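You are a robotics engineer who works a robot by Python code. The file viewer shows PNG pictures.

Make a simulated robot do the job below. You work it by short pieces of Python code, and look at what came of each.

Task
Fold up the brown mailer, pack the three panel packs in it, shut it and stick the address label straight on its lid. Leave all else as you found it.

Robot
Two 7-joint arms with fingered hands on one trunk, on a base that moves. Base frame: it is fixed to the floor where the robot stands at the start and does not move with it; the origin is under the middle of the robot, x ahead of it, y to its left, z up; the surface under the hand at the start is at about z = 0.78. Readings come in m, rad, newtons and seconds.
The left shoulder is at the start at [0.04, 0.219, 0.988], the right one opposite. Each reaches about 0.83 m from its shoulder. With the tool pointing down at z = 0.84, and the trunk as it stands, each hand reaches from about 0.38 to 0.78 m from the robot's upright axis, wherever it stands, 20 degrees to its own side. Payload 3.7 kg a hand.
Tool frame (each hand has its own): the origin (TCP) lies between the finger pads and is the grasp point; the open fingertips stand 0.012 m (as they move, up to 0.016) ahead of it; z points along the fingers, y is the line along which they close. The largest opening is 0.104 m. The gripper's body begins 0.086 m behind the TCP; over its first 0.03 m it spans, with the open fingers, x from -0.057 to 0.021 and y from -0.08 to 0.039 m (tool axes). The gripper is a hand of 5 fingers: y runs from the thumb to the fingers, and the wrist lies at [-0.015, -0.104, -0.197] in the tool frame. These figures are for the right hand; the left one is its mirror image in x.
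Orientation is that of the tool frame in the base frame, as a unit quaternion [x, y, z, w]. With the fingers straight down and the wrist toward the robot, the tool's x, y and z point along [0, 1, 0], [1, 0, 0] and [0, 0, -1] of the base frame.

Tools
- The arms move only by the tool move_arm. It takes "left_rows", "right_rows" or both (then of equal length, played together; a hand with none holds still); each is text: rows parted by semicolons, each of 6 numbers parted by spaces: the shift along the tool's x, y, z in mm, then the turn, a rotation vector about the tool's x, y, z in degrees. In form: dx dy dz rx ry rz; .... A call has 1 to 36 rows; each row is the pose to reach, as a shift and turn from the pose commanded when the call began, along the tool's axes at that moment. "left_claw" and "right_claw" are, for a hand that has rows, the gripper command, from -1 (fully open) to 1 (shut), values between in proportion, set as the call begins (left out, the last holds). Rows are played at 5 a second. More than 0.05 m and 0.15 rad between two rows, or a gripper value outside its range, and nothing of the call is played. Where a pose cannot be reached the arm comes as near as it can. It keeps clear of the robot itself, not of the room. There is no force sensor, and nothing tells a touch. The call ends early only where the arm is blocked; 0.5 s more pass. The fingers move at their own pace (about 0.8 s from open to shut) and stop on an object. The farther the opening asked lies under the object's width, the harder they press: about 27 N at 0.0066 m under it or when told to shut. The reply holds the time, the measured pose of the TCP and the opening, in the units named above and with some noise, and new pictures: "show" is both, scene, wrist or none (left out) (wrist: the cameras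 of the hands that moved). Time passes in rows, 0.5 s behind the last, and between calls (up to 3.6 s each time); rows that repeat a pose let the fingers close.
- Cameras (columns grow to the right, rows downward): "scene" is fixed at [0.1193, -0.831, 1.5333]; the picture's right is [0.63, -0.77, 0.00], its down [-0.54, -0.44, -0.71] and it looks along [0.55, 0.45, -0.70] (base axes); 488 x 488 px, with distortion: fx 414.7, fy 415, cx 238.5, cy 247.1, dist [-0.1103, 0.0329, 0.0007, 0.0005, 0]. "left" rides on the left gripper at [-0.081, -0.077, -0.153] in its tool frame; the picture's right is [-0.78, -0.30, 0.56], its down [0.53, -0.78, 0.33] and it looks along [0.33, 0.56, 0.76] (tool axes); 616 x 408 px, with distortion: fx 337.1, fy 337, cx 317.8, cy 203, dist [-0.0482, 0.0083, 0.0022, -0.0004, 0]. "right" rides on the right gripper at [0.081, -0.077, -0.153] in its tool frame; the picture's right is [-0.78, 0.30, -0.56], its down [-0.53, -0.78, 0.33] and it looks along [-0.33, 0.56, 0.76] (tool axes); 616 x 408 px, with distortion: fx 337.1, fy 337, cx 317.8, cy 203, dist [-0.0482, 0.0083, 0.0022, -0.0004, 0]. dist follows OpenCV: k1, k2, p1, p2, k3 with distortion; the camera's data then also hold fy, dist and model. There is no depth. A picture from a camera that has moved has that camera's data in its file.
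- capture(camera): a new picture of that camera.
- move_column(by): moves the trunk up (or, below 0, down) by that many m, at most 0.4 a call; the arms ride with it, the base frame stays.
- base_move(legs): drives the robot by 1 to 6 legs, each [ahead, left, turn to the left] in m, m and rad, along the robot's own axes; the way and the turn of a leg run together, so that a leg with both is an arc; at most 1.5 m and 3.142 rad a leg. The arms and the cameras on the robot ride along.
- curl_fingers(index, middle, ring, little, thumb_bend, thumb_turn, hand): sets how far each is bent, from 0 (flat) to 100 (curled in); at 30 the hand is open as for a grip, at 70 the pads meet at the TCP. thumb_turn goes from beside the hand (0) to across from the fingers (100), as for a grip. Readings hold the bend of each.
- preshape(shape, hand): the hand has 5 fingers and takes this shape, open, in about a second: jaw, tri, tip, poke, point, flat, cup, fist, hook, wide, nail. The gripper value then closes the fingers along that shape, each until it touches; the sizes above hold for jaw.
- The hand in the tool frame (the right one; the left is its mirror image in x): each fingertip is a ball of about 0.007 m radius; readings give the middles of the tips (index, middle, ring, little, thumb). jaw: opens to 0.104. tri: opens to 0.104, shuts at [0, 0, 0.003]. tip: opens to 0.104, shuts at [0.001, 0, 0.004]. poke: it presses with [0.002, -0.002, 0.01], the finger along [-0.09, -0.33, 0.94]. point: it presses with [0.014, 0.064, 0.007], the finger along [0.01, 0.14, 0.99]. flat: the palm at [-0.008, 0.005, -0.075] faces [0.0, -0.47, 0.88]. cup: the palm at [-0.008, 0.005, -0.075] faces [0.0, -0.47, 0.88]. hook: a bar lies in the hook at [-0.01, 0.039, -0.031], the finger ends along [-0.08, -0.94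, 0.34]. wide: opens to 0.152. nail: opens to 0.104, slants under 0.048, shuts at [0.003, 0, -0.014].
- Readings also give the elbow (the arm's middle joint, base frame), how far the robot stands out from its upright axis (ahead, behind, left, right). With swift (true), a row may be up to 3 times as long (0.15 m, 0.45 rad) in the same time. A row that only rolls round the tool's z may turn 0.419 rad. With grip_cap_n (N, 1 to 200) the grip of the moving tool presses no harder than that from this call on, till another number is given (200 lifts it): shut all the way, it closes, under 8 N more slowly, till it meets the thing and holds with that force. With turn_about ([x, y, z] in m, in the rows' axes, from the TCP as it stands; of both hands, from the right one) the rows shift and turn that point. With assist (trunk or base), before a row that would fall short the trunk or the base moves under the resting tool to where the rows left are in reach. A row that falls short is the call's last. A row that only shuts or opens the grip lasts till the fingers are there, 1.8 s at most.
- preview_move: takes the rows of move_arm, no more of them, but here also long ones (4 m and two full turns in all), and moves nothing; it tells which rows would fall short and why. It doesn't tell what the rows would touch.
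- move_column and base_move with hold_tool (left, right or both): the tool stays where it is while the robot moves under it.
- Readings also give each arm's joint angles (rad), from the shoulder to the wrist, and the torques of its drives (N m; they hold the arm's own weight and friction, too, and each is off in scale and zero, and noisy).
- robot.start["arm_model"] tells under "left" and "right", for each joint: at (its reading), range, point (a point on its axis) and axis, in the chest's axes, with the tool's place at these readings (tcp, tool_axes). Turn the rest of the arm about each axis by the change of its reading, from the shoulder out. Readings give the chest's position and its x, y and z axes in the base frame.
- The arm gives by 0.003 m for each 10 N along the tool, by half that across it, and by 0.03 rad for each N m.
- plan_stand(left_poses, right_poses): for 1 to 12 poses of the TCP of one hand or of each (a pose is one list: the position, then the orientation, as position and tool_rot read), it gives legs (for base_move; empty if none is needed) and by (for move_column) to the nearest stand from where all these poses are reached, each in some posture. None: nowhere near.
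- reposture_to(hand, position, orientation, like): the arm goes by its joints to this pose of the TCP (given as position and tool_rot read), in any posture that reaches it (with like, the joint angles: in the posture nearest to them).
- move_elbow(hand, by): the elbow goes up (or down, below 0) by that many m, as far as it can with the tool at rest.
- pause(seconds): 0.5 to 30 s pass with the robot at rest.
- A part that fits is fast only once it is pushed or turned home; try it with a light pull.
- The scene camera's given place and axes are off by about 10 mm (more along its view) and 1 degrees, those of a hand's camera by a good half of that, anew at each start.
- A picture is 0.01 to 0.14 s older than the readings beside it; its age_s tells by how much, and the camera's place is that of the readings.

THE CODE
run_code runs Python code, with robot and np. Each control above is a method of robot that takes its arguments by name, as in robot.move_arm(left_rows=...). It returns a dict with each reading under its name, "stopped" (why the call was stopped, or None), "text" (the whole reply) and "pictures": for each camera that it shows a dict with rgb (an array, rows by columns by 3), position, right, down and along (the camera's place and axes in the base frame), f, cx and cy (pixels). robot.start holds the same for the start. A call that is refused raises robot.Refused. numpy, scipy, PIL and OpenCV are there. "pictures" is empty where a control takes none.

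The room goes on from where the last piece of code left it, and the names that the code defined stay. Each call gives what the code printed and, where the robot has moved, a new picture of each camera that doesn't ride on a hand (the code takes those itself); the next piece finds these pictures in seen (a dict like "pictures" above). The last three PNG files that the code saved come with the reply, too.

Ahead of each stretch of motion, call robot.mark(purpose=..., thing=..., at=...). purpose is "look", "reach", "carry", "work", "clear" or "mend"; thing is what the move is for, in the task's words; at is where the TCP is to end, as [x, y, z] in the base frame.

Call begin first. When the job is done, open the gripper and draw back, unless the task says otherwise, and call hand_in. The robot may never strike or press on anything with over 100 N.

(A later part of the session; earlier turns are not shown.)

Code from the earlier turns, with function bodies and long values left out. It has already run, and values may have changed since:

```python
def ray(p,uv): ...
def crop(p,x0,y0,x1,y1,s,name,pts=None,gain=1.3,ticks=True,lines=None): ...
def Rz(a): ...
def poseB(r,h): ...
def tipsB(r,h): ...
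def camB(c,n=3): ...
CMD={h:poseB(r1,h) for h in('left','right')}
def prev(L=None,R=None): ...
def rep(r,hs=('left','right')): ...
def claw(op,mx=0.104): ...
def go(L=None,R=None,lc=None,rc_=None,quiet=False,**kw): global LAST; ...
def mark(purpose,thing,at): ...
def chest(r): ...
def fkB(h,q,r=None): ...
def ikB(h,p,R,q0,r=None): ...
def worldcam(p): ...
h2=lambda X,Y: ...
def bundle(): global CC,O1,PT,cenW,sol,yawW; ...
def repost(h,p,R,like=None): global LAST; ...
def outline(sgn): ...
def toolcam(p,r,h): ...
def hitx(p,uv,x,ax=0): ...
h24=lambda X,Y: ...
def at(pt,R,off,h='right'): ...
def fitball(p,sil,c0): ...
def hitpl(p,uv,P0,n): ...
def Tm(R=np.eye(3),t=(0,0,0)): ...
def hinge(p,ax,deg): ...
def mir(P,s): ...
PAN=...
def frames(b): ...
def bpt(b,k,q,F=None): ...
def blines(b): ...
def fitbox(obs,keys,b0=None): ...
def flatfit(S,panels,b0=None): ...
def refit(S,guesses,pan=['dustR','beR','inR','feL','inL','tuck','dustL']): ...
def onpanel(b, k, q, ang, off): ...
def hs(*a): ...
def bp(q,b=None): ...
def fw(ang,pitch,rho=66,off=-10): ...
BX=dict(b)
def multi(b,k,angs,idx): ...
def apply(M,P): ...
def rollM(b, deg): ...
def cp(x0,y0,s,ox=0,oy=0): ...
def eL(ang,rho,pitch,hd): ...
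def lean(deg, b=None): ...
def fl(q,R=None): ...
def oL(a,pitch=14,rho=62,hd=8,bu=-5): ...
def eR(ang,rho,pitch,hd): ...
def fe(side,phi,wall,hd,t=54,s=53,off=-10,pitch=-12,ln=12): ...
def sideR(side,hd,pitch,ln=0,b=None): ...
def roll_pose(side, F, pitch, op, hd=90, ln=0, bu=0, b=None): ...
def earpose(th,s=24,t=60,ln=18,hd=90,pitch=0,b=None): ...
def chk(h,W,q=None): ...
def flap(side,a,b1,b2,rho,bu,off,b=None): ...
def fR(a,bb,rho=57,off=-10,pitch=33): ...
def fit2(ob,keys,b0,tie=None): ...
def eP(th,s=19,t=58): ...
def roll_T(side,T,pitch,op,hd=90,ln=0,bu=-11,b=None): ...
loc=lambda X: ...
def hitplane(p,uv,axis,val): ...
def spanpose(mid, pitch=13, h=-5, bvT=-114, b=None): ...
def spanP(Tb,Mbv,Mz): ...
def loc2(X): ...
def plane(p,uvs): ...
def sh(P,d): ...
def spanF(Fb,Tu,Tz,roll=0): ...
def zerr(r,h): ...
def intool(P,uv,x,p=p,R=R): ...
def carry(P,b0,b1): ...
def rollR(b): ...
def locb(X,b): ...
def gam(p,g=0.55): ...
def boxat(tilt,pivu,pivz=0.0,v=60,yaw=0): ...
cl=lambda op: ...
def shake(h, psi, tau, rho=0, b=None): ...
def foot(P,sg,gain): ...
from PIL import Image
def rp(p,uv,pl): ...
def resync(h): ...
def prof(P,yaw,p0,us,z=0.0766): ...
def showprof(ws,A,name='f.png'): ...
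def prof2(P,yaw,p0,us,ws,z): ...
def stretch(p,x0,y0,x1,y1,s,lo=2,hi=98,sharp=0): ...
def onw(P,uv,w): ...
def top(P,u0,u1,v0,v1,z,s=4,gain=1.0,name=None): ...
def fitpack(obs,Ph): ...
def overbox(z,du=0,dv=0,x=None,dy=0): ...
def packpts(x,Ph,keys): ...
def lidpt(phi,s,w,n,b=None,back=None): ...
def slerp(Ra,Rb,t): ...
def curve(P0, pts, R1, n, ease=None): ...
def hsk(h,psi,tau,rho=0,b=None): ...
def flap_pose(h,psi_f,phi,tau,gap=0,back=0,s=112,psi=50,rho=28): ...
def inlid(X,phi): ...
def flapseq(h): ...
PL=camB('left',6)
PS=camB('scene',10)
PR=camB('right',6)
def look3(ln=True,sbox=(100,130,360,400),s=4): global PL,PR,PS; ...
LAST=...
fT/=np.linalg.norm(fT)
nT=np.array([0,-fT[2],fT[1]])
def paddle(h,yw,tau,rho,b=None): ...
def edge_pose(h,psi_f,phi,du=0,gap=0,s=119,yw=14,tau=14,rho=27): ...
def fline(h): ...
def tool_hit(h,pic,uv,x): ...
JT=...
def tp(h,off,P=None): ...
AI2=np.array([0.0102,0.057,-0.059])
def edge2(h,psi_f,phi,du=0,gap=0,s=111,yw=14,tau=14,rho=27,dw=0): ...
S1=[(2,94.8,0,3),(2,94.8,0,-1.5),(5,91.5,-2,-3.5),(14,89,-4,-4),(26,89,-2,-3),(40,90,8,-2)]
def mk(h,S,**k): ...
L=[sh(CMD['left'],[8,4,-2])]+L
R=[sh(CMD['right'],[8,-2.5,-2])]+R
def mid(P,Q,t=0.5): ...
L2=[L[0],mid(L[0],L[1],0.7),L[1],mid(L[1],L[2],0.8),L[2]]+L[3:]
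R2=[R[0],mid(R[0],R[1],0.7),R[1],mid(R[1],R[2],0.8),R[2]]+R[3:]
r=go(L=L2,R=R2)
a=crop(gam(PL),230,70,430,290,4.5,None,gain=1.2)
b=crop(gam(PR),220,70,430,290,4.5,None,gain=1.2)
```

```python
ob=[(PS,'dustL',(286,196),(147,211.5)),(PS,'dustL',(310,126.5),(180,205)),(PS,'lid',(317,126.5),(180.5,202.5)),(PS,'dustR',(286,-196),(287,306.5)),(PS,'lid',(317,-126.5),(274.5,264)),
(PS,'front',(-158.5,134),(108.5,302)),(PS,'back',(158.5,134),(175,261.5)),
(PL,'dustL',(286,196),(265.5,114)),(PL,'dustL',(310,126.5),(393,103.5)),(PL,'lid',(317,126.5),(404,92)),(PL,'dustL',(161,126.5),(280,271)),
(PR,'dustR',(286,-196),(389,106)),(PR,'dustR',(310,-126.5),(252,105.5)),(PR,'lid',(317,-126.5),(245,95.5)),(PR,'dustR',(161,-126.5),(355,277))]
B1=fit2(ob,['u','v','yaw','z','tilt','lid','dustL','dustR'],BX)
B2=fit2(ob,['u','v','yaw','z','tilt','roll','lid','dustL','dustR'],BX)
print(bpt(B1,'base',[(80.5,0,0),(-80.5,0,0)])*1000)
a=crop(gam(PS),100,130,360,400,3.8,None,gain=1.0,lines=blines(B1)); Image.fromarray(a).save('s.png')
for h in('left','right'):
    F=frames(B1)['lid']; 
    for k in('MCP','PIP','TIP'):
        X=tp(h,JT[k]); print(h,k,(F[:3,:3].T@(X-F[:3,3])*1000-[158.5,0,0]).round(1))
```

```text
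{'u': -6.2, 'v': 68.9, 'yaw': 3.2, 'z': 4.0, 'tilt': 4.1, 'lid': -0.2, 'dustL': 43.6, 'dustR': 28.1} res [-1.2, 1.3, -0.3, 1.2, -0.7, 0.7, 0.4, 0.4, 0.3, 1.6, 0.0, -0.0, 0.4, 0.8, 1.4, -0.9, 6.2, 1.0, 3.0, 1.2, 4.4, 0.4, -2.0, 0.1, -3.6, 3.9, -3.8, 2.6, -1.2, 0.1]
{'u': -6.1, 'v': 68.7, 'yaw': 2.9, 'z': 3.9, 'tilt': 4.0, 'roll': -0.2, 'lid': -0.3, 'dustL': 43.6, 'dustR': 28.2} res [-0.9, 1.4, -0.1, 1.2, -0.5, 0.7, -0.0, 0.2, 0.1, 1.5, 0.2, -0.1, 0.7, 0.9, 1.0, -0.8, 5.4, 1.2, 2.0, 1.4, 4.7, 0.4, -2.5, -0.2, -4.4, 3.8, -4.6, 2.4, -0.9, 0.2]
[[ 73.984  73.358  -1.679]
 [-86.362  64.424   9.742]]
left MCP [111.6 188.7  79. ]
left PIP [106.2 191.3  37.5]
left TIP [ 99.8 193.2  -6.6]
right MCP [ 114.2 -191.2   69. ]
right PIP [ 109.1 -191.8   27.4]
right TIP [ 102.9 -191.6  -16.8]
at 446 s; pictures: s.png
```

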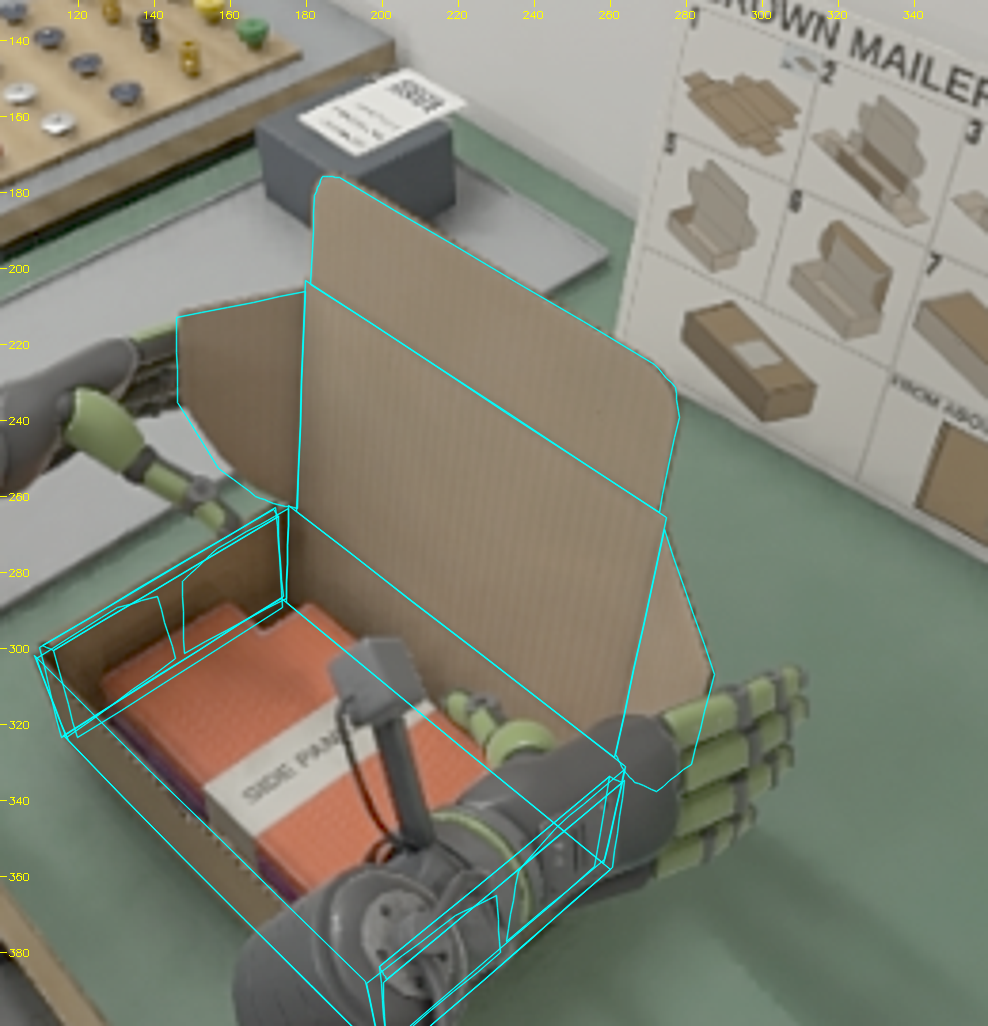

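```python
Ry=Rz(np.radians(4.7))
C0={h:CMD[h] for h in('left','right')}
def sq(h,du,dw,dz,yw=14):
    sg=1 if h=='left' else -1
    E=tp(h,AI2,C0[h])+Ry@np.array([du,-sg*dw,dz])/1000
    return at(E,paddle(h,yw,14,27),AI2,h)
S2=[(-2,3,5),(-2,10,8),(1,19,9),(6,29,9),(12,38,9)]
L=[sq('left',*x) for x in S2]; R=[sq('right',*x) for x in S2]
prev(L+[sq('left',30,55,8,18)],R+[sq('right',30,55,8,18)])
mark('work','dust flaps of the mailer',R[-1][0])
r=go(L=L,R=R)
for h in('left','right'): print(r[h+'_bend'], r[h+'_fingertips'][0])
look3(ln=False)
```

```text
every row is in reach
left fingertips at the last pose, as now bent (base frame): [[0.598, -0.289, 0.96], [0.602, -0.281, 0.941], [0.586, -0.275, 0.924], [0.556, -0.273, 0.913], [0.499, -0.399, 0.94]]
right fingertips at the last pose, as now bent (base frame): [[0.582, -0.575, 0.963], [0.586, -0.578, 0.941], [0.569, -0.582, 0.924], [0.539, -0.581, 0.914], [0.497, -0.45, 0.94]]
left p [ 58.  150.5 157.8] err [ 1.2  0.6 -0.2] [-0.2  0.1  0.4] open 0.1415 q [ 1.13  0.68 -1.26  2.2   0.2  -1.46  2.53] elb [-196.  490.  187.]
   tips [[116.3, 240.4, 184.5], [118.6, 241.5, 158.0], [103.0, 245.7, 140.3], [72.7, 244.8, 129.1], [24.7, 115.9, 156.8]] tq [13.1 -0.6  3.8  3.5 -1.2  0.6 -0.3]
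right p [ 69.7  -6.9 157.6] err [ 0.1 -1.8 -0.4] [ 0.2 -0.3 -0.3] open 0.1404 q [ 0.98  0.8  -1.03  2.15  0.33 -1.14  2.25] elb [-242. -349.  169.]
   tips [[141.9, -83.7, 183.5], [144.4, -85.1, 157.3], [128.8, -92.8, 139.9], [99.3, -98.8, 129.6], [31.1, 22.2, 156.3]] tq [12.7  0.6  5.6  2.8 -0.9  1.1 -0.2]
[0.0, 0.0, 0.0, 1.0, 22.0, 100.0] [-0.0117, 0.1041, -0.0349]
[0.0, 1.0, 0.0, 0.0, 21.0, 100.0] [0.0115, 0.1029, -0.0326]
at 449 s; pictures: scene, l.png, s.png
```

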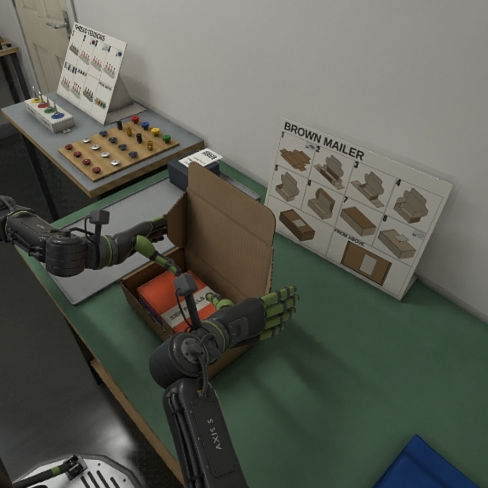

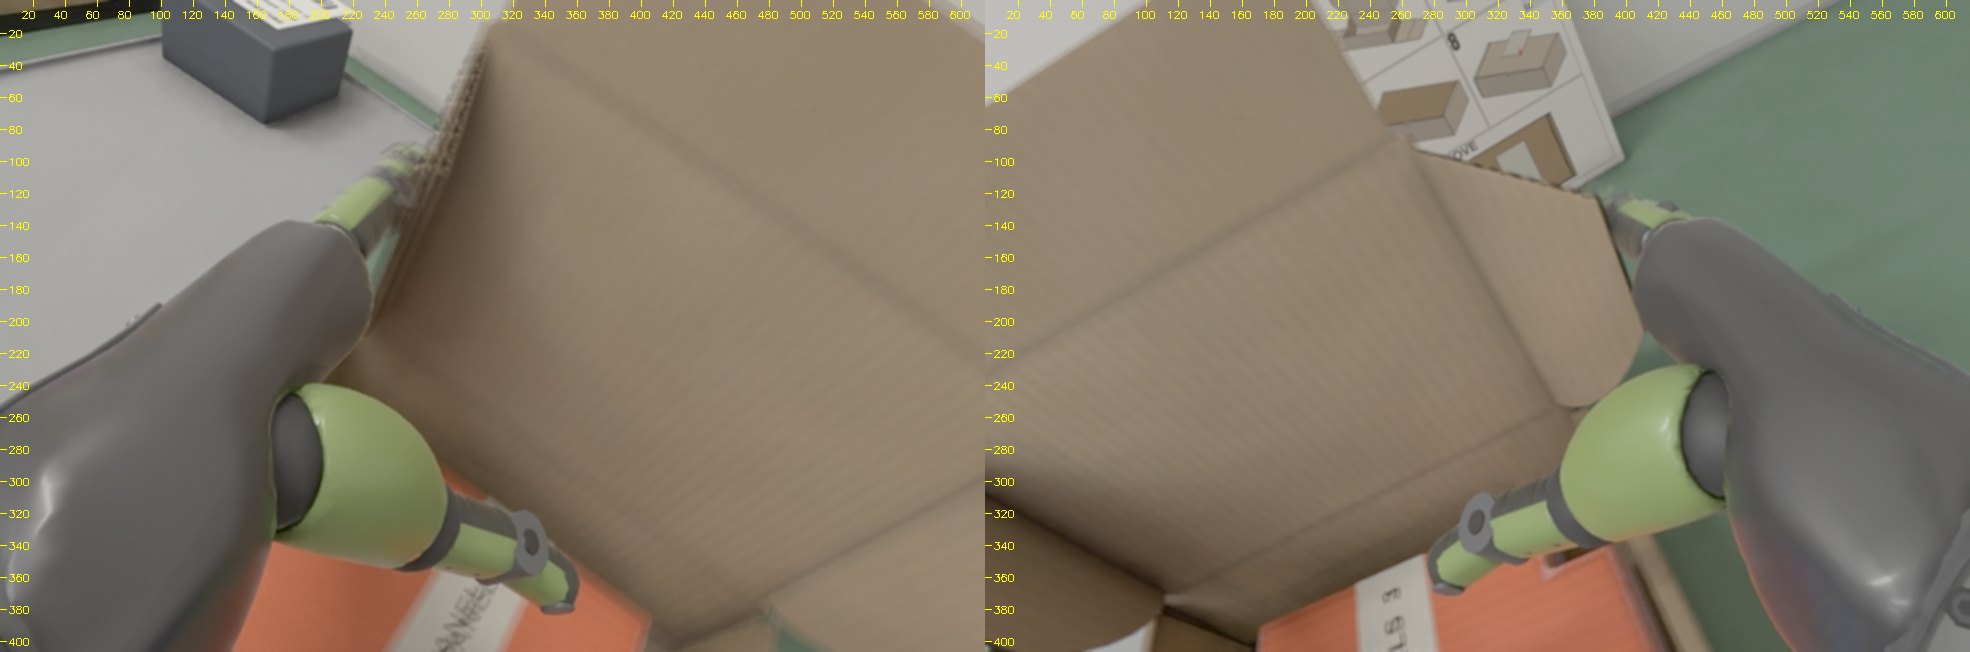

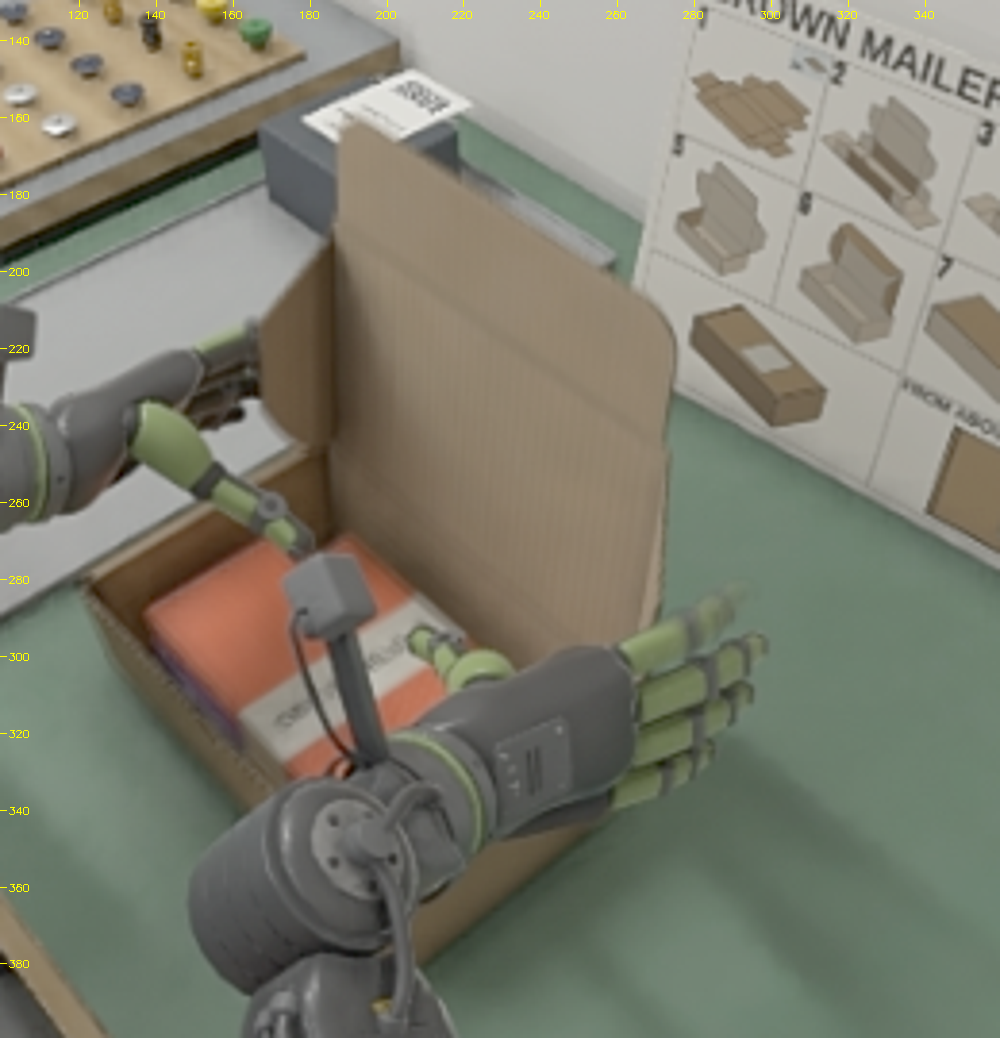

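```python
PL=camB('left',1);PR=camB('right',1);PS=camB('scene',1)
a=crop(gam(PS),110,150,210,300,6.5,None,gain=1.2); b=crop(gam(PS),200,230,330,380,6.5,None,gain=1.2)
Image.fromarray(hs(a,b)).save('s.png')
a=crop(gam(PL),180,0,520,408,2.6,None,gain=1.2); b=crop(gam(PR),90,0,450,408,2.6,None,gain=1.2)
Image.fromarray(hs(a,b)).save('l.png')
```

```text
at 449 s; pictures: s.png, l.png
```

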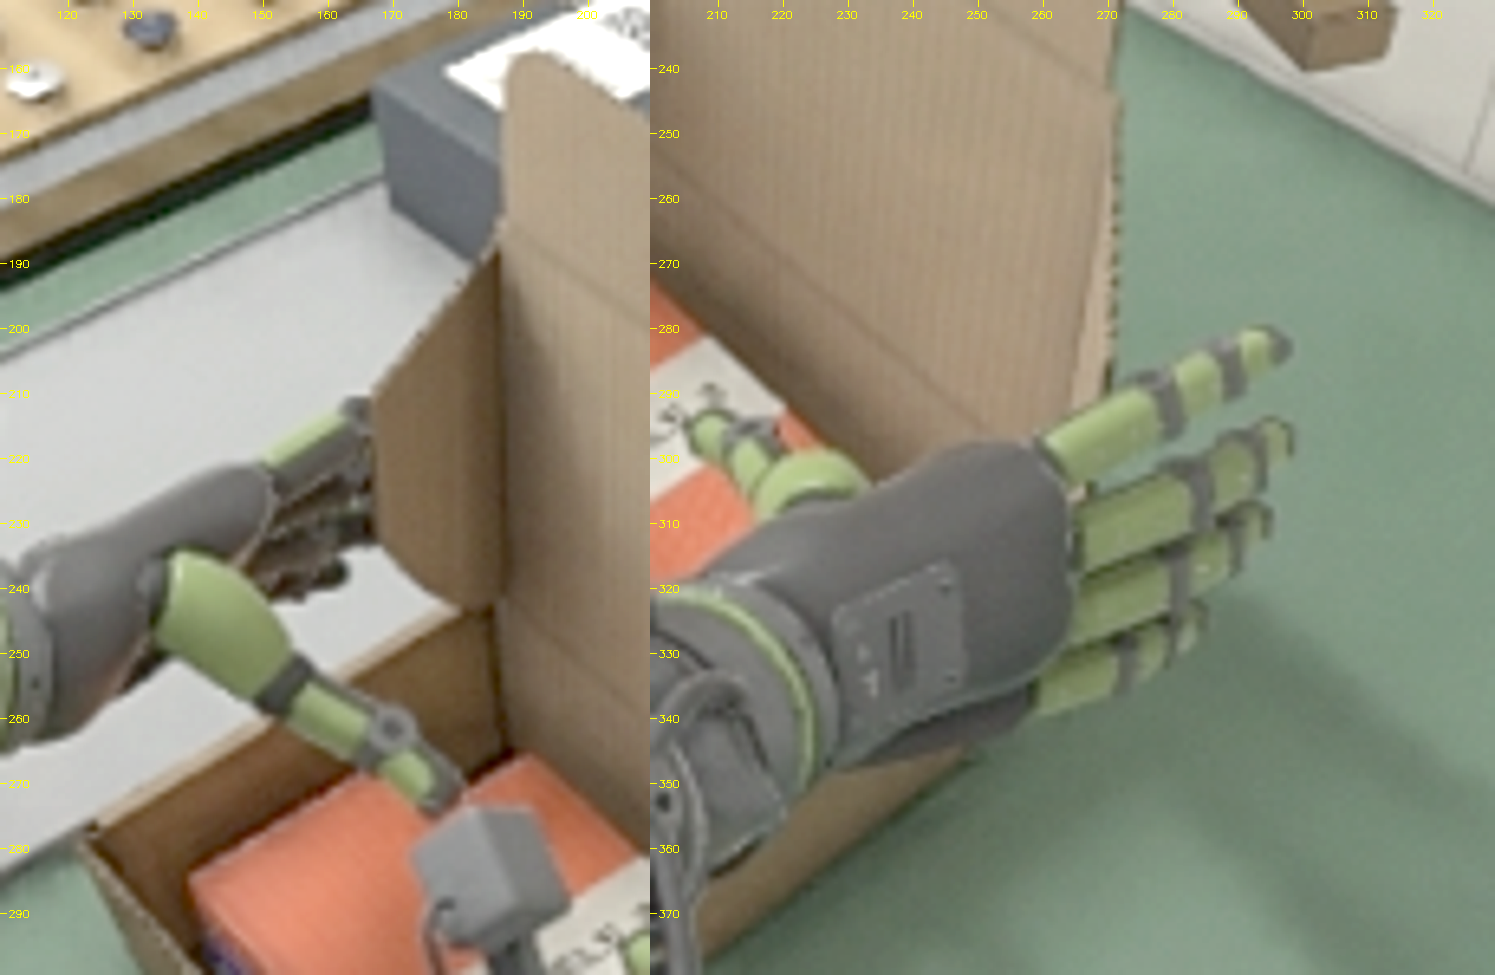

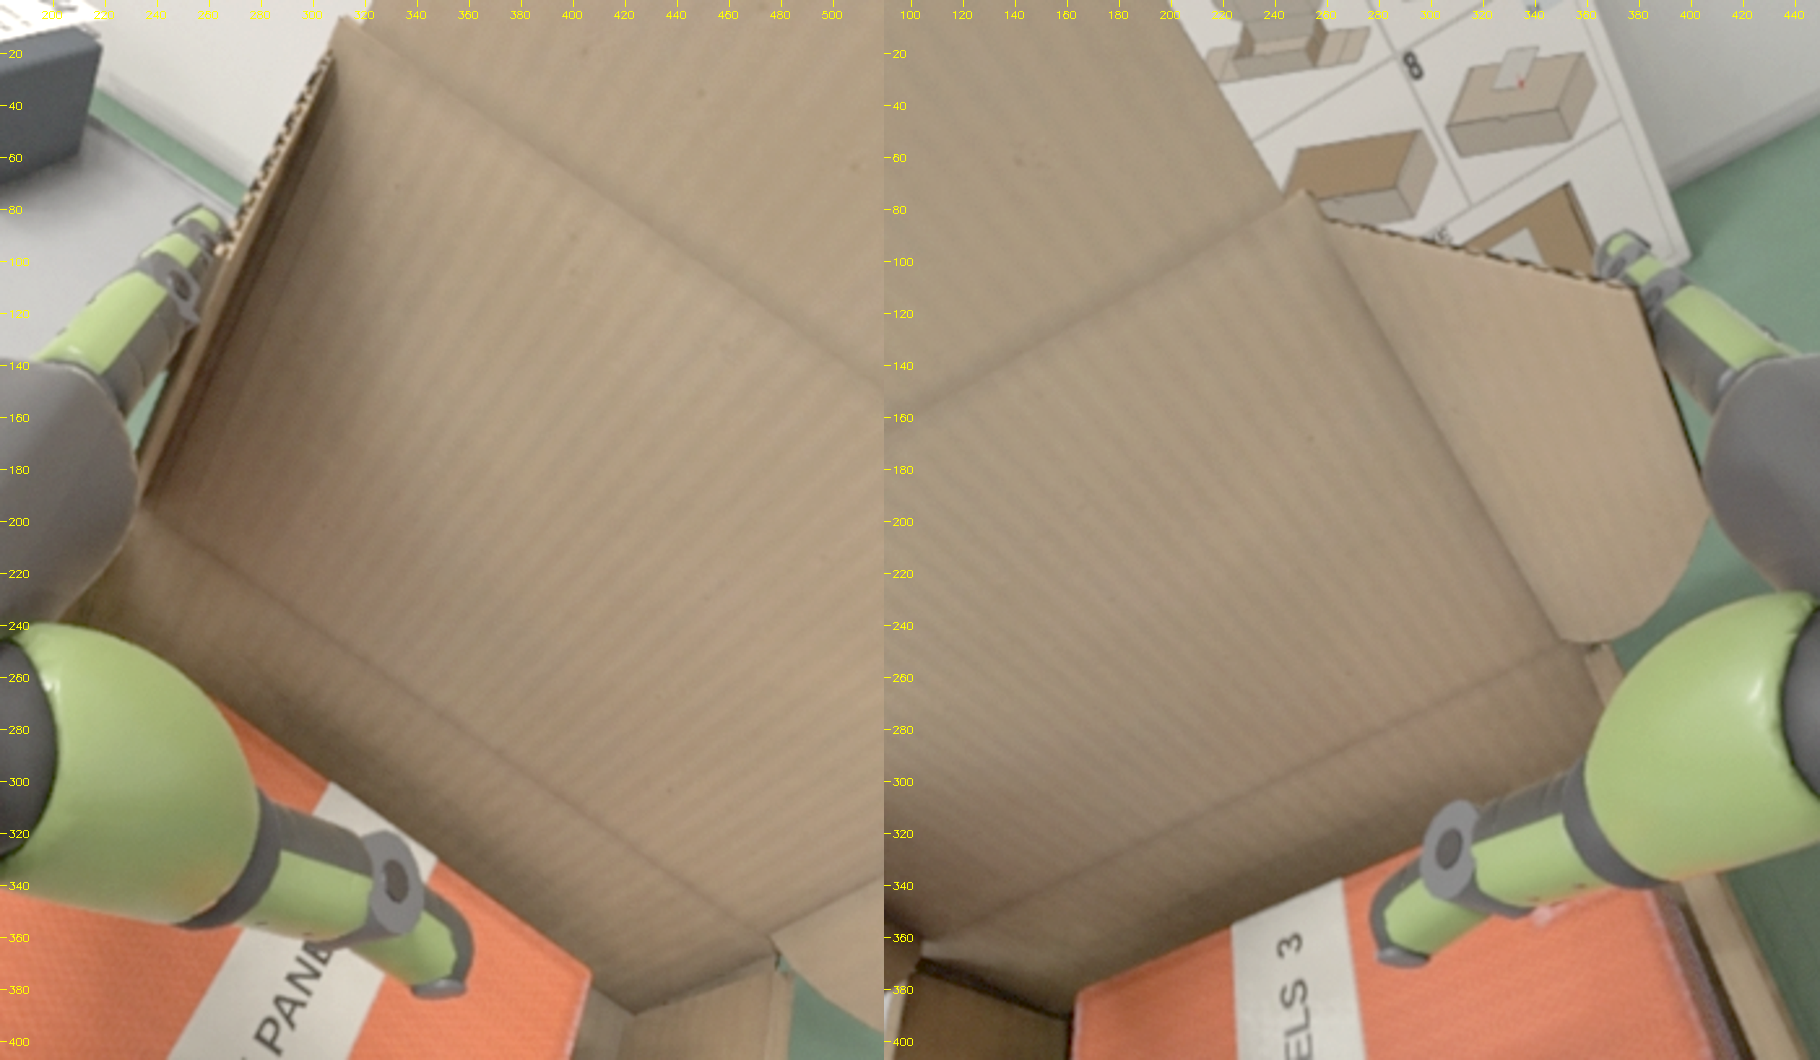

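```python
ob=[(PS,'dustL',(286,196),(167,210)),(PS,'dustL',(310,126.5),(186.5,187)),(PS,'lid',(317,126.5),(186.5,183.5)),(PS,'lid',(317,-126.5),(272,244.5)),
(PS,'front',(-158.5,134),(121,279)),(PS,'back',(158.5,134),(185.5,243)),
(PL,'dustL',(286,196),(268.5,99)),(PL,'dustL',(310,126.5),(309,19)),(PL,'lid',(317,126.5),(313,6)),(PL,'dustR',(161,-126.5),(477,359)),
(PR,'dustR',(286,-196),(378,110.5)),(PR,'dustR',(310,-126.5),(259,84)),(PR,'lid',(317,-126.5),(252,73)),(PR,'dustR',(161,-126.5),(350,245)),(PR,'dustL',(161,126.5),(105,362))]
B1=fit2(ob,['u','v','yaw','z','tilt','roll','lid','dustL','dustR'],B1)
print((bpt(B1,'base',[(80.5,139,0),(-80.5,139,0),(80.5,-139,0),(-80.5,-139,0)])*1000).round(0))
def inF(X,b,k='lid',o=(158.5,0,0)):
    F=frames(b)[k]; return F[:3,:3].T@(X-F[:3,3])*1000-o
for h in('left','right'):
    for k in('MCP','PIP','TIP'): print(h,k,inF(tp(h,JT[k]),B1).round(1))
    print([inF(t,B1).round(0).tolist() for t in tipsB(LAST,h)])
a=crop(gam(PS),100,130,360,400,3.8,None,gain=1.0,lines=blines(B1)); Image.fromarray(a).save('s.png')
```

```text
{'u': 46.4, 'v': 107.9, 'yaw': -0.1, 'z': 5.7, 'tilt': -1.1, 'roll': 0.1, 'lid': -0.3, 'dustL': 103.8, 'dustR': 44.2} res [-3.1, 1.4, -1.1, 0.0, -1.2, 0.7, 0.1, 0.3, -0.7, 0.2, -0.6, -2.3, 0.4, -0.6, 5.2, 0.1, 6.6, 1.4, 3.8, -0.7, 0.1, 0.1, -1.7, 2.5, -1.1, 2.6, -0.2, -0.6, 0.7, 0.6]
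[[127. 247.   8.]
 [-34. 247.   5.]
 [127. -31.   7.]
 [-34. -31.   4.]]
left MCP [112.2 112.1 107.4]
left PIP [102.9 116.9  66.9]
left TIP [ 92.4 121.2  23.7]
[[97.0, 133.0, 25.0], [71.0, 134.0, 20.0], [52.0, 138.0, 34.0], [39.0, 137.0, 64.0], [63.0, 8.0, 114.0]]
right MCP [ 114.5 -186.2   84.2]
right PIP [ 105.6 -184.3   43.3]
right TIP [  95.5 -181.5   -0.1]
[[99.0, -191.0, -1.0], [73.0, -192.0, -6.0], [55.0, -200.0, 8.0], [42.0, -206.0, 37.0], [63.0, -85.0, 107.0]]
at 449 s; pictures: s.png
```

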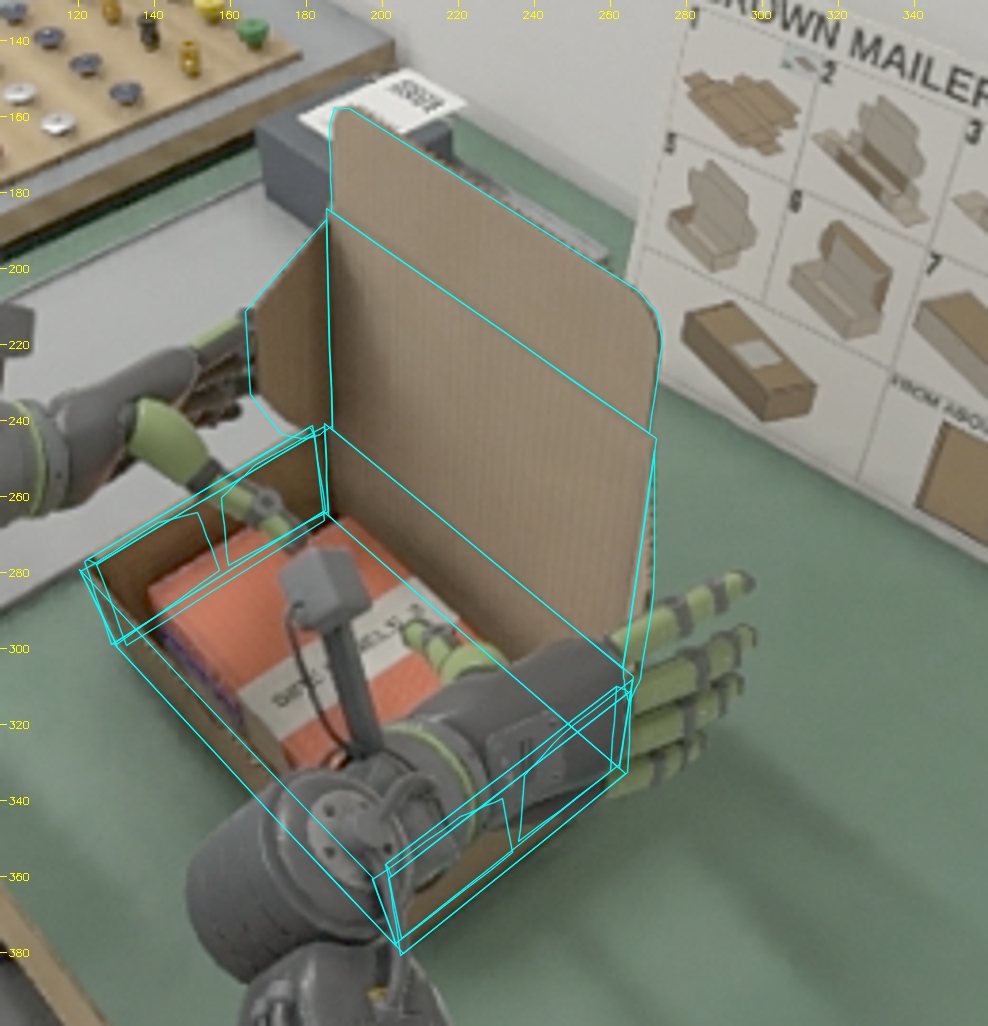

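```python
S3=[(16,45,8),(20,52,7),(24,58,5),(26,62,2),(26,62,-1)]
L=[sq('left',*x) for x in S3]; R=[sq('right',*x) for x in S3]
prev(L,R)
mark('work','dust flaps of the mailer',R[-1][0])
r=go(L=L,R=R)
for h in('left','right'): print(r[h+'_bend'], r[h+'_fingertips'][0])
PL=camB('left',1);PR=camB('right',1);PS=camB('scene',1)
a=crop(gam(PS),110,150,220,300,6.5,None,gain=1.2); b=crop(gam(PS),200,230,330,380,6.5,None,gain=1.2)
Image.fromarray(hs(a,b)).save('s.png')
a=crop(gam(PL),160,0,520,408,2.6,None,gain=1.2); b=crop(gam(PR),90,0,480,408,2.6,None,gain=1.2)
Image.fromarray(hs(a,b)).save('l.png')
```

```text
every row is in reach
left fingertips at the last pose, as now bent (base frame): [[0.598, -0.294, 0.968], [0.598, -0.291, 0.932], [0.583, -0.284, 0.915], [0.553, -0.281, 0.904], [0.488, -0.402, 0.931]]
right fingertips at the last pose, as now bent (base frame): [[0.584, -0.559, 0.966], [0.583, -0.567, 0.932], [0.566, -0.572, 0.915], [0.537, -0.574, 0.905], [0.486, -0.445, 0.931]]
left p [ 73.1 128.3 149.4] err [0.3 1.2 1.4] [-0.1 -0.1  0.2] open 0.1345 q [ 1.14  0.6  -1.29  2.11  0.16 -1.45  2.54] elb [-183.  469.  180.]
   tips [[131.2, 209.9, 172.9], [134.1, 217.6, 148.9], [118.0, 224.1, 133.0], [88.2, 222.6, 120.9], [39.7, 93.8, 148.2]] tq [12.8  1.4  3.3  2.4 -0.9  0.3 -0.3]
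right p [ 81.6  18.8 149.1] err [ 0.  -1.2  1.1] [ 0.1 -0.3 -0.1] open 0.1415 q [ 0.97  0.71 -1.06  2.08  0.27 -1.16  2.25] elb [-227. -327.  156.]
   tips [[152.0, -59.3, 173.8], [156.5, -59.1, 148.9], [141.0, -66.9, 131.6], [111.5, -73.1, 121.3], [42.8, 47.7, 147.8]] tq [12.9  0.6  5.1  1.9 -0.6  0.6 -0.1]
[0.0, 0.0, 0.0, 1.0, 22.0, 100.0] [-0.0114, 0.0983, -0.0283]
[0.0, 1.0, 0.0, 0.0, 21.0, 100.0] [0.0091, 0.1021, -0.0341]
at 451 s; pictures: scene, s.png, l.png
```

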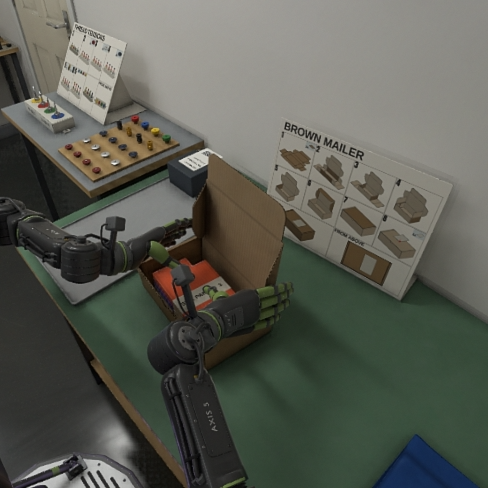

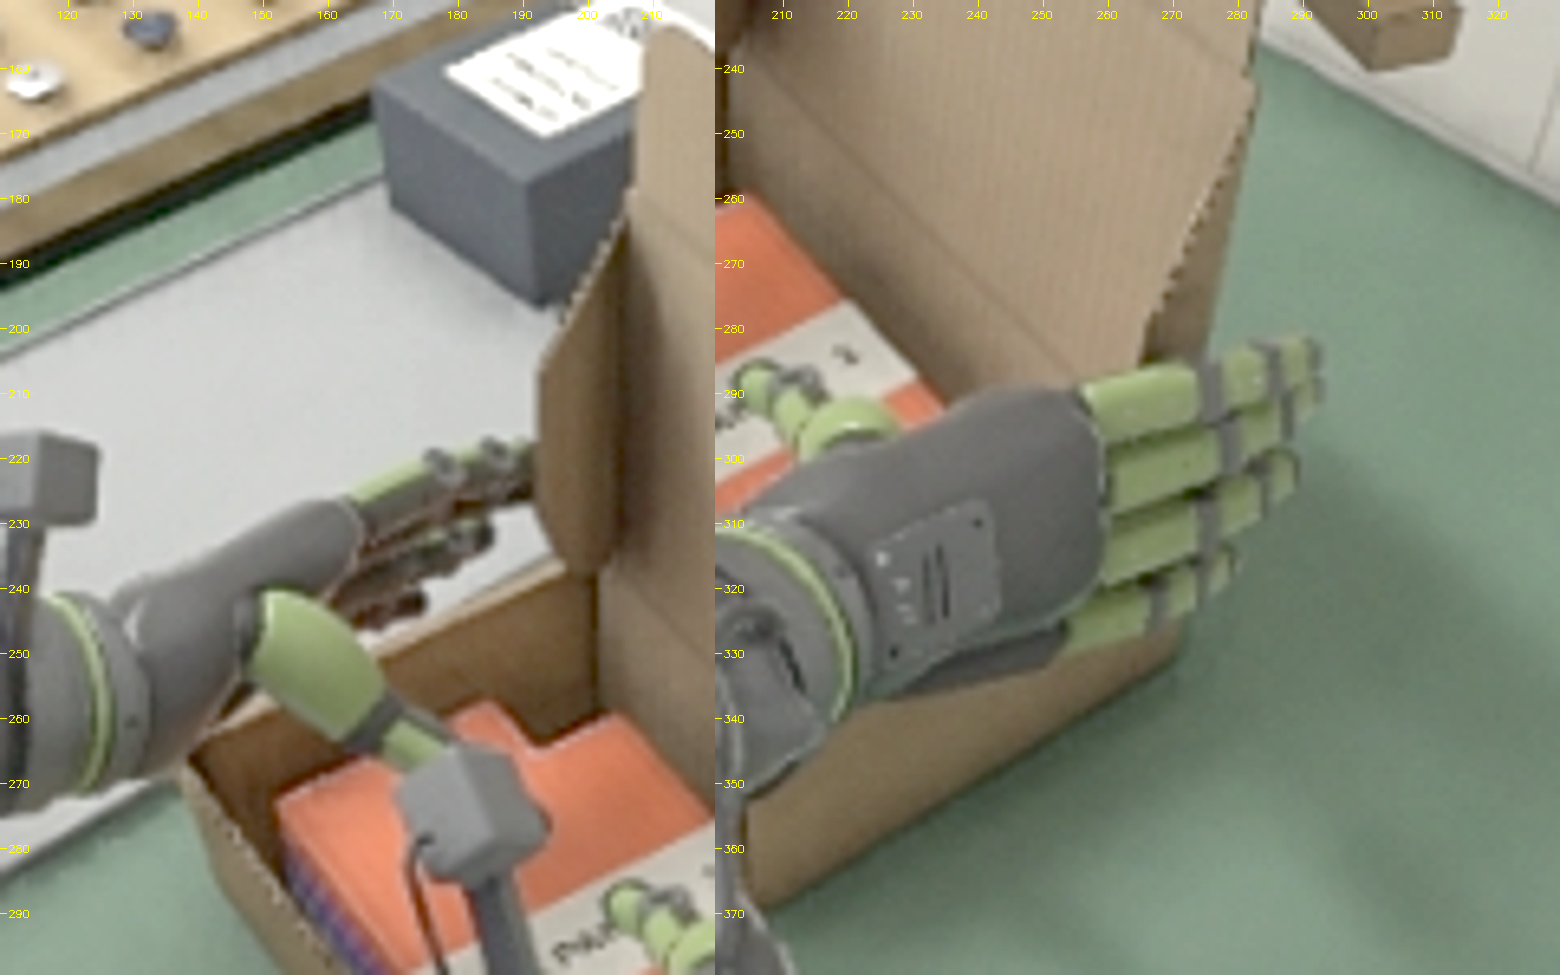

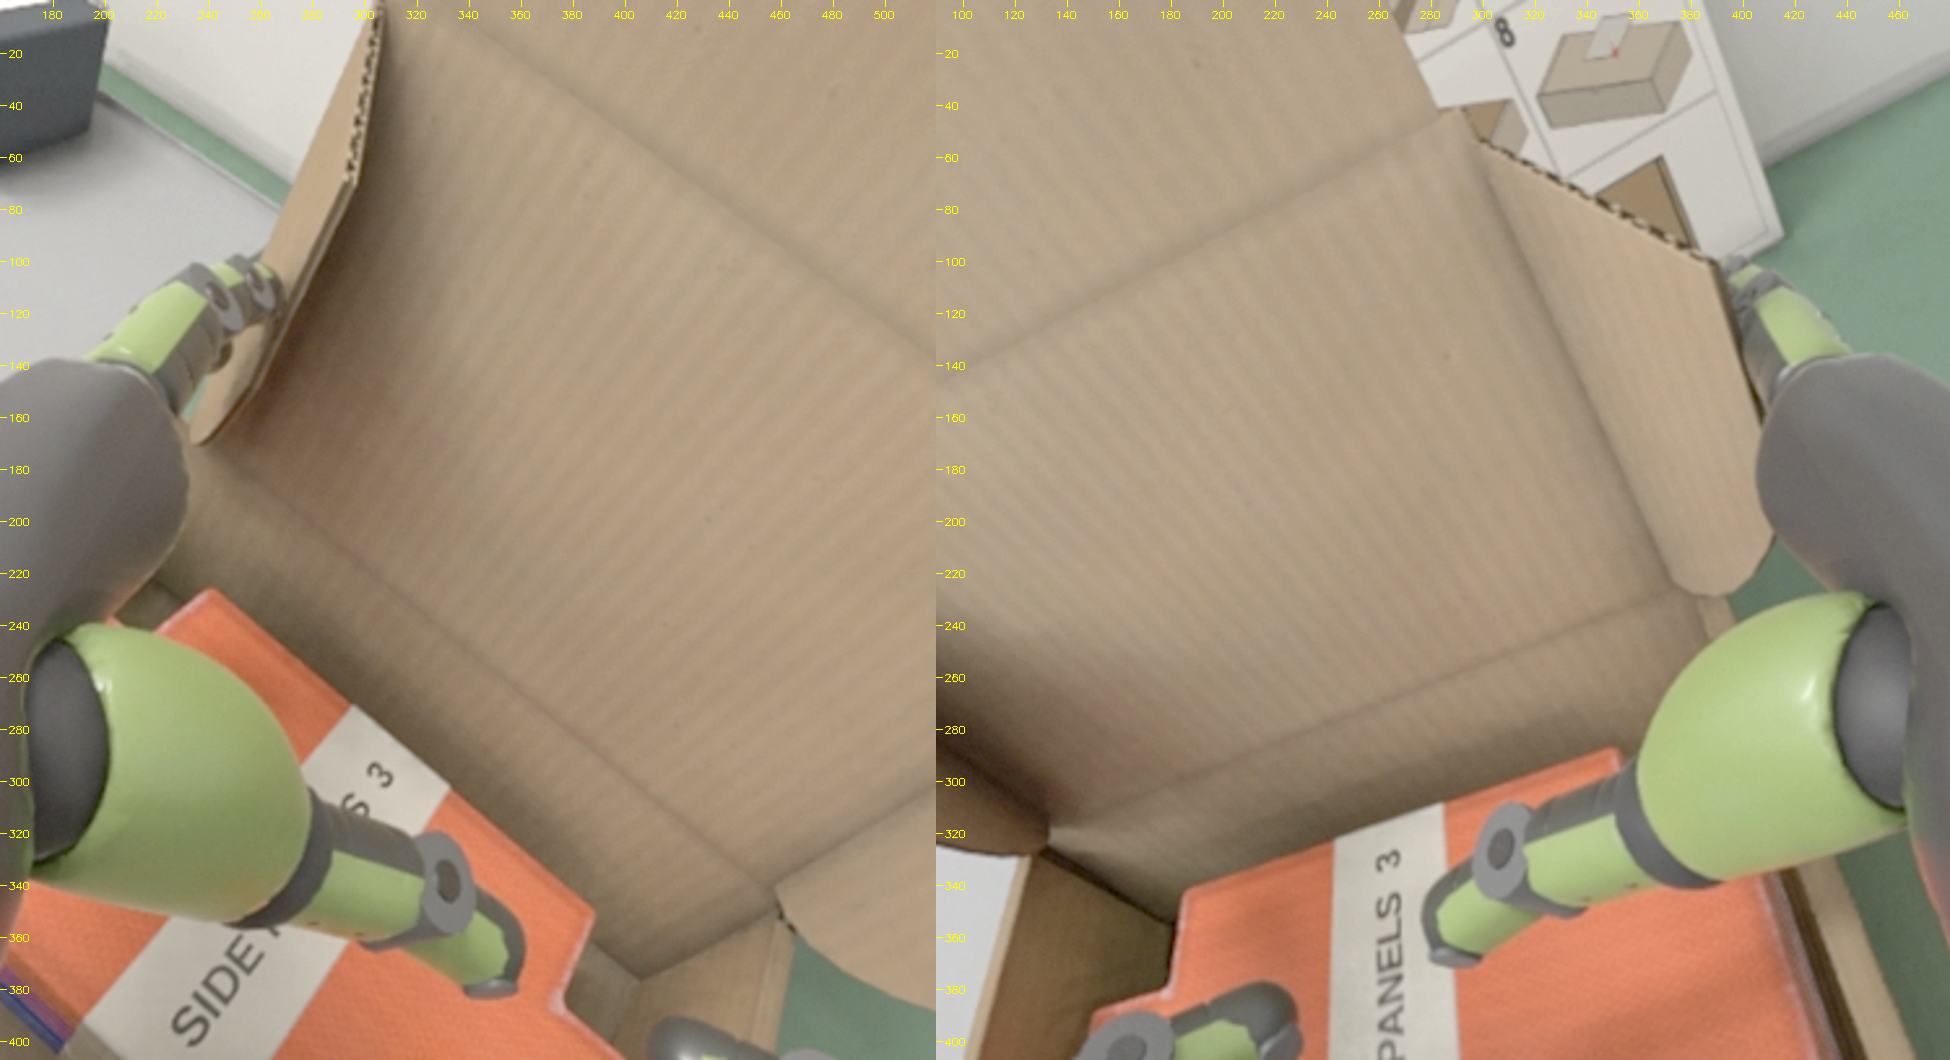

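```python
ob=[(PS,'dustL',(286,196),(193,206)),(PS,'dustL',(310,126.5),(206.5,182)),(PS,'lid',(317,126.5),(207,178.5)),(PS,'lid',(317,-126.5),(282.5,242)),(PS,'dustR',(286,-196),(265.5,279.5)),
(PS,'front',(-158.5,134),(137,267)),(PS,'back',(158.5,134),(201.5,235.5)),(PS,'base',(80.5,-139),(271,330)),
(PL,'dustL',(286,196),(297,70)),(PL,'dustR',(161,-126.5),(458,341)),
(PR,'dustR',(286,-196),(388,101)),(PR,'dustR',(310,-126.5),(298,54)),(PR,'lid',(317,-126.5),(292,40)),(PR,'dustR',(161,-126.5),(373,223)),(PR,'dustL',(161,126.5),(133,319))]
B1=fit2(ob,['u','v','yaw','z','tilt','roll','lid','dustL','dustR'],B1)
print((bpt(B1,'base',[(80.5,139,0),(-80.5,139,0),(80.5,-139,0),(-80.5,-139,0)])*1000).round(0))
def state(B1):
  for h in('left','right'):
    for k in('MCP','PIP','TIP'): print(h,k,inF(tp(h,JT[k]),B1).round(1))
    print([inF(t,B1).round(0).tolist() for t in tipsB(LAST,h)])
    k='dustL' if h=='left' else 'dustR'; sg=1 if h=='left' else -1
    print(' edge',inF(bpt(B1,k,(260,sg*197.5))[0],B1).round(1),'tips in flap',[inF(t,B1,k,(158.5,sg*126.5,0)).round(0).tolist() for t in tipsB(LAST,h)[:4]])
state(B1)
a=crop(gam(PS),100,130,360,400,3.8,None,gain=1.0,lines=blines(B1)); Image.fromarray(a).save('s.png')
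```

```text
{'u': 80.2, 'v': 114.8, 'yaw': -5.9, 'z': -3.7, 'tilt': -1.5, 'roll': 0.3, 'lid': -3.0, 'dustL': 121.4, 'dustR': 61.8} res [-1.9, 0.9, -0.6, 0.1, -1.0, 0.8, 0.8, 1.2, 1.1, -0.8, -1.2, 0.9, -0.3, -0.5, -0.7, 0.6, 0.8, -2.5, 3.9, -0.5, 0.1, 0.4, -0.9, 0.3, -0.1, 3.0, 1.3, -0.3, 0.6, -1.1]
[[175. 245.  -1.]
 [ 14. 261.  -5.]
 [146. -32.  -2.]
 [-14. -15.  -7.]]
left MCP [105.   80.2 137.7]
left PIP [97.3 88.8 97.4]
left TIP [88.5 97.2 54.4]
[[90.0, 101.0, 56.0], [66.0, 109.0, 51.0], [49.0, 113.0, 66.0], [33.0, 109.0, 94.0], [57.0, -24.0, 132.0]]
 edge [101.5  89.5  60.6] tips in flap [[90.0, 61.0, -7.0], [66.0, 53.0, -11.0], [49.0, 63.0, -23.0], [33.0, 89.0, -34.0]]
right MCP [ 111.6 -166.8   92.6]
right PIP [ 104.1 -160.8   51.8]
right TIP [  95.6 -153.7    8.5]
[[98.0, -165.0, 9.0], [74.0, -164.0, 1.0], [55.0, -174.0, 13.0], [41.0, -183.0, 41.0], [57.0, -70.0, 124.0]]
 edge [ 101.5 -160.    62.6] tips in flap [[98.0, -26.0, -30.0], [74.0, -19.0, -33.0], [55.0, -34.0, -35.0], [41.0, -63.0, -31.0]]
at 451 s; pictures: s.png
```

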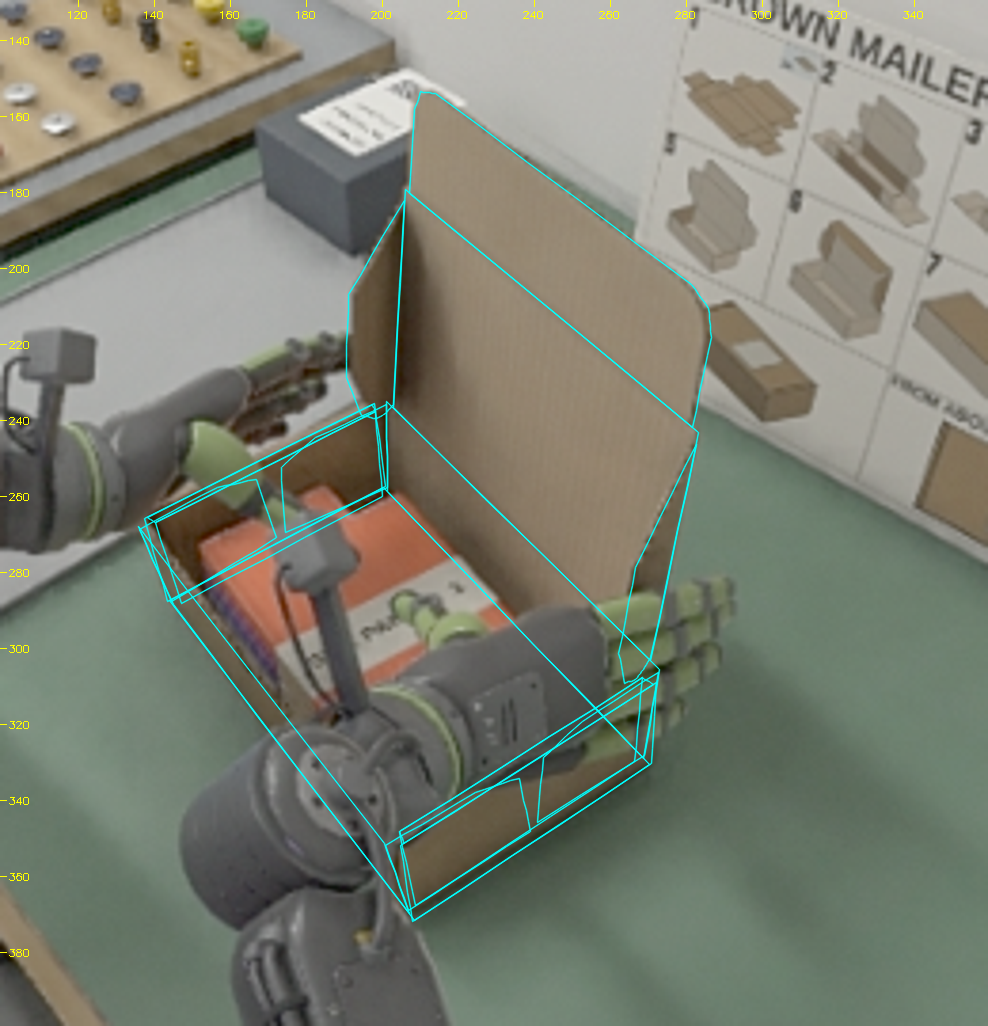

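```python
p,Rm=poseB(LAST,'left'); d=Rm.T@ray(PL,[(222,292)])[0]; o=Rm.T@(np.array(PL['position'])-p)
for t in(0.09,0.1,0.11):
    X=o+t*d; print((X*1000).round(0),'f',((X-[0.008,0.005,-0.075])@fT*1000).round(0),'n',((X-[0.008,0.005,-0.075])@nT*1000).round(0))
PALM=np.array([-0.002,0.012,-0.0713])
def boxb(u,v,yaw,**k):
    b=dict(BX); b.update(u=u,v=v,yaw=yaw,z=0,tilt=0,roll=0); b.update(k); return b
def palm2(h,b,psi,phi,gap=0,yw=14,tau=14,rho=27,dn=0,ds=0,du=0,dz=0):
    sg=1 if h=='left' else -1; a=np.radians(psi)
    E=lidpt(phi,126+ds,sg*(126.5+71.3*np.cos(a)+1.5*np.sin(a)+gap),71.3*np.sin(a)+dn,b)+Rz(np.radians(b['yaw']))@np.array([du,0,dz])/1000
    return at(E,paddle(h,yw,tau,rho,b),PALM,h)
Bc=boxb(80,114,-5.9,lid=0); Bf=boxb(80,95,0,lid=0)
TIPS=[(0.0118,0.0965,-0.0245),(-0.0111,0.1058,-0.0193),(-0.0337,0.0974,-0.0238),(-0.0535,0.0765,-0.0374),(0,-0.048,0.003)]
for h,psi in(('left',65),('right',33)):
    P=palm2(h,Bc,psi,95.5,10); print(h,(P[0]*1000).round(0),(CMD[h][0]*1000).round(0),inF(tp(h,JT['MCP'],P),Bc).round(0),[inF(tp(h,t,P),Bc).round(0).tolist() for t in TIPS])
    P=palm2(h,Bf,95,95.5,0); print(h,(P[0]*1000).round(0),inF(tp(h,JT['MCP'],P),Bf).round(0),inF(tp(h,JT['PIP'],P),Bf).round(0),[inF(tp(h,t,P),Bf).round(0).tolist() for t in TIPS])
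    q=chk(h,[palm2(h,Bc,psi,95.5,10),P]+[palm2(h,Bf,95,f,0) for f in(80,65,50,45)])
```

```text
[-19. -35. -92.] f -43.0 n 4.0
[-13. -31. -85.] f -37.0 n 8.0
[ -6. -27. -79.] f -30.0 n 12.0
left [157. 218. 174.] [ 73. 127. 148.] [140. 182.  53.] [[122.0, 184.0, -32.0], [100.0, 195.0, -37.0], [81.0, 202.0, -22.0], [68.0, 206.0, 7.0], [89.0, 79.0, 67.0]]
left [139. 160. 174.] [140. 136.  59.] [131. 137.  18.] [[122.0, 138.0, -25.0], [100.0, 149.0, -30.0], [81.0, 156.0, -16.0], [68.0, 159.0, 13.0], [89.0, 33.0, 73.0]]
[157. 218. 174.] [ 1.25  0.84 -1.25  1.81  0.54 -0.83  2.18] e 0.0000 m 0.71 elb [-218.  532.  227.]
[139. 160. 174.] [ 1.23  0.67 -1.25  1.89  0.35 -1.13  2.37] e 0.0000 m 0.63 elb [-187.  491.  212.]
[106. 160. 154.] [ 1.17  0.72 -1.26  2.01  0.28 -1.18  2.43] e 0.0000 m 0.50 elb [-200.  501.  199.]
[ 80. 160. 126.] [ 1.09  0.74 -1.29  2.09  0.18 -1.21  2.49] e 0.0000 m 0.42 elb [-212.  508.  184.]
[ 62. 160.  93.] [ 1.01  0.76 -1.33  2.12  0.06 -1.2   2.55] e 0.0000 m 0.39 elb [-225.  511.  166.]
[ 58. 160.  81.] [ 0.98  0.76 -1.34  2.12  0.02 -1.19  2.57] e 0.0000 m 0.40 elb [-229.  512.  160.]
right [156. -35. 171.] [ 82.  20. 148.] [ 140. -211.   27.] [[122.0, -213.0, -58.0], [100.0, -224.0, -62.0], [81.0, -231.0, -48.0], [68.0, -235.0, -19.0], [89.0, -109.0, 41.0]]
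right [139.  30. 174.] [ 140. -136.   59.] [ 131. -137.   18.] [[122.0, -138.0, -25.0], [100.0, -149.0, -30.0], [81.0, -156.0, -16.0], [68.0, -159.0, 13.0], [89.0, -33.0, 73.0]]
[156. -35. 171.] [ 1.06  0.68 -1.01  1.85  0.31 -1.16  2.23] e 0.0000 m 0.66 elb [-210. -316.  177.]
[139.  30. 174.] [ 1.08  0.57 -1.05  1.87  0.31 -1.18  2.21] e 0.0001 m 0.65 elb [-191. -287.  173.]
[106.  30. 154.] [ 1.01  0.61 -1.07  1.99  0.24 -1.23  2.28] e 0.0000 m 0.52 elb [-207. -299.  158.]
[ 80.  30. 126.] [ 0.93  0.64 -1.1   2.07  0.14 -1.24  2.33] e 0.0000 m 0.44 elb [-223. -306.  142.]
[62. 30. 93.] [ 0.84  0.66 -1.13  2.1   0.04 -1.22  2.38] e 0.0000 m 0.42 elb [-240. -311.  126.]
[58. 30. 81.] [ 0.81  0.66 -1.14  2.09  0.   -1.2   2.4 ] e 0.0000 m 0.42 elb [-245. -311.  120.]
at 451 s; pictures: none, as the robot has not moved
```

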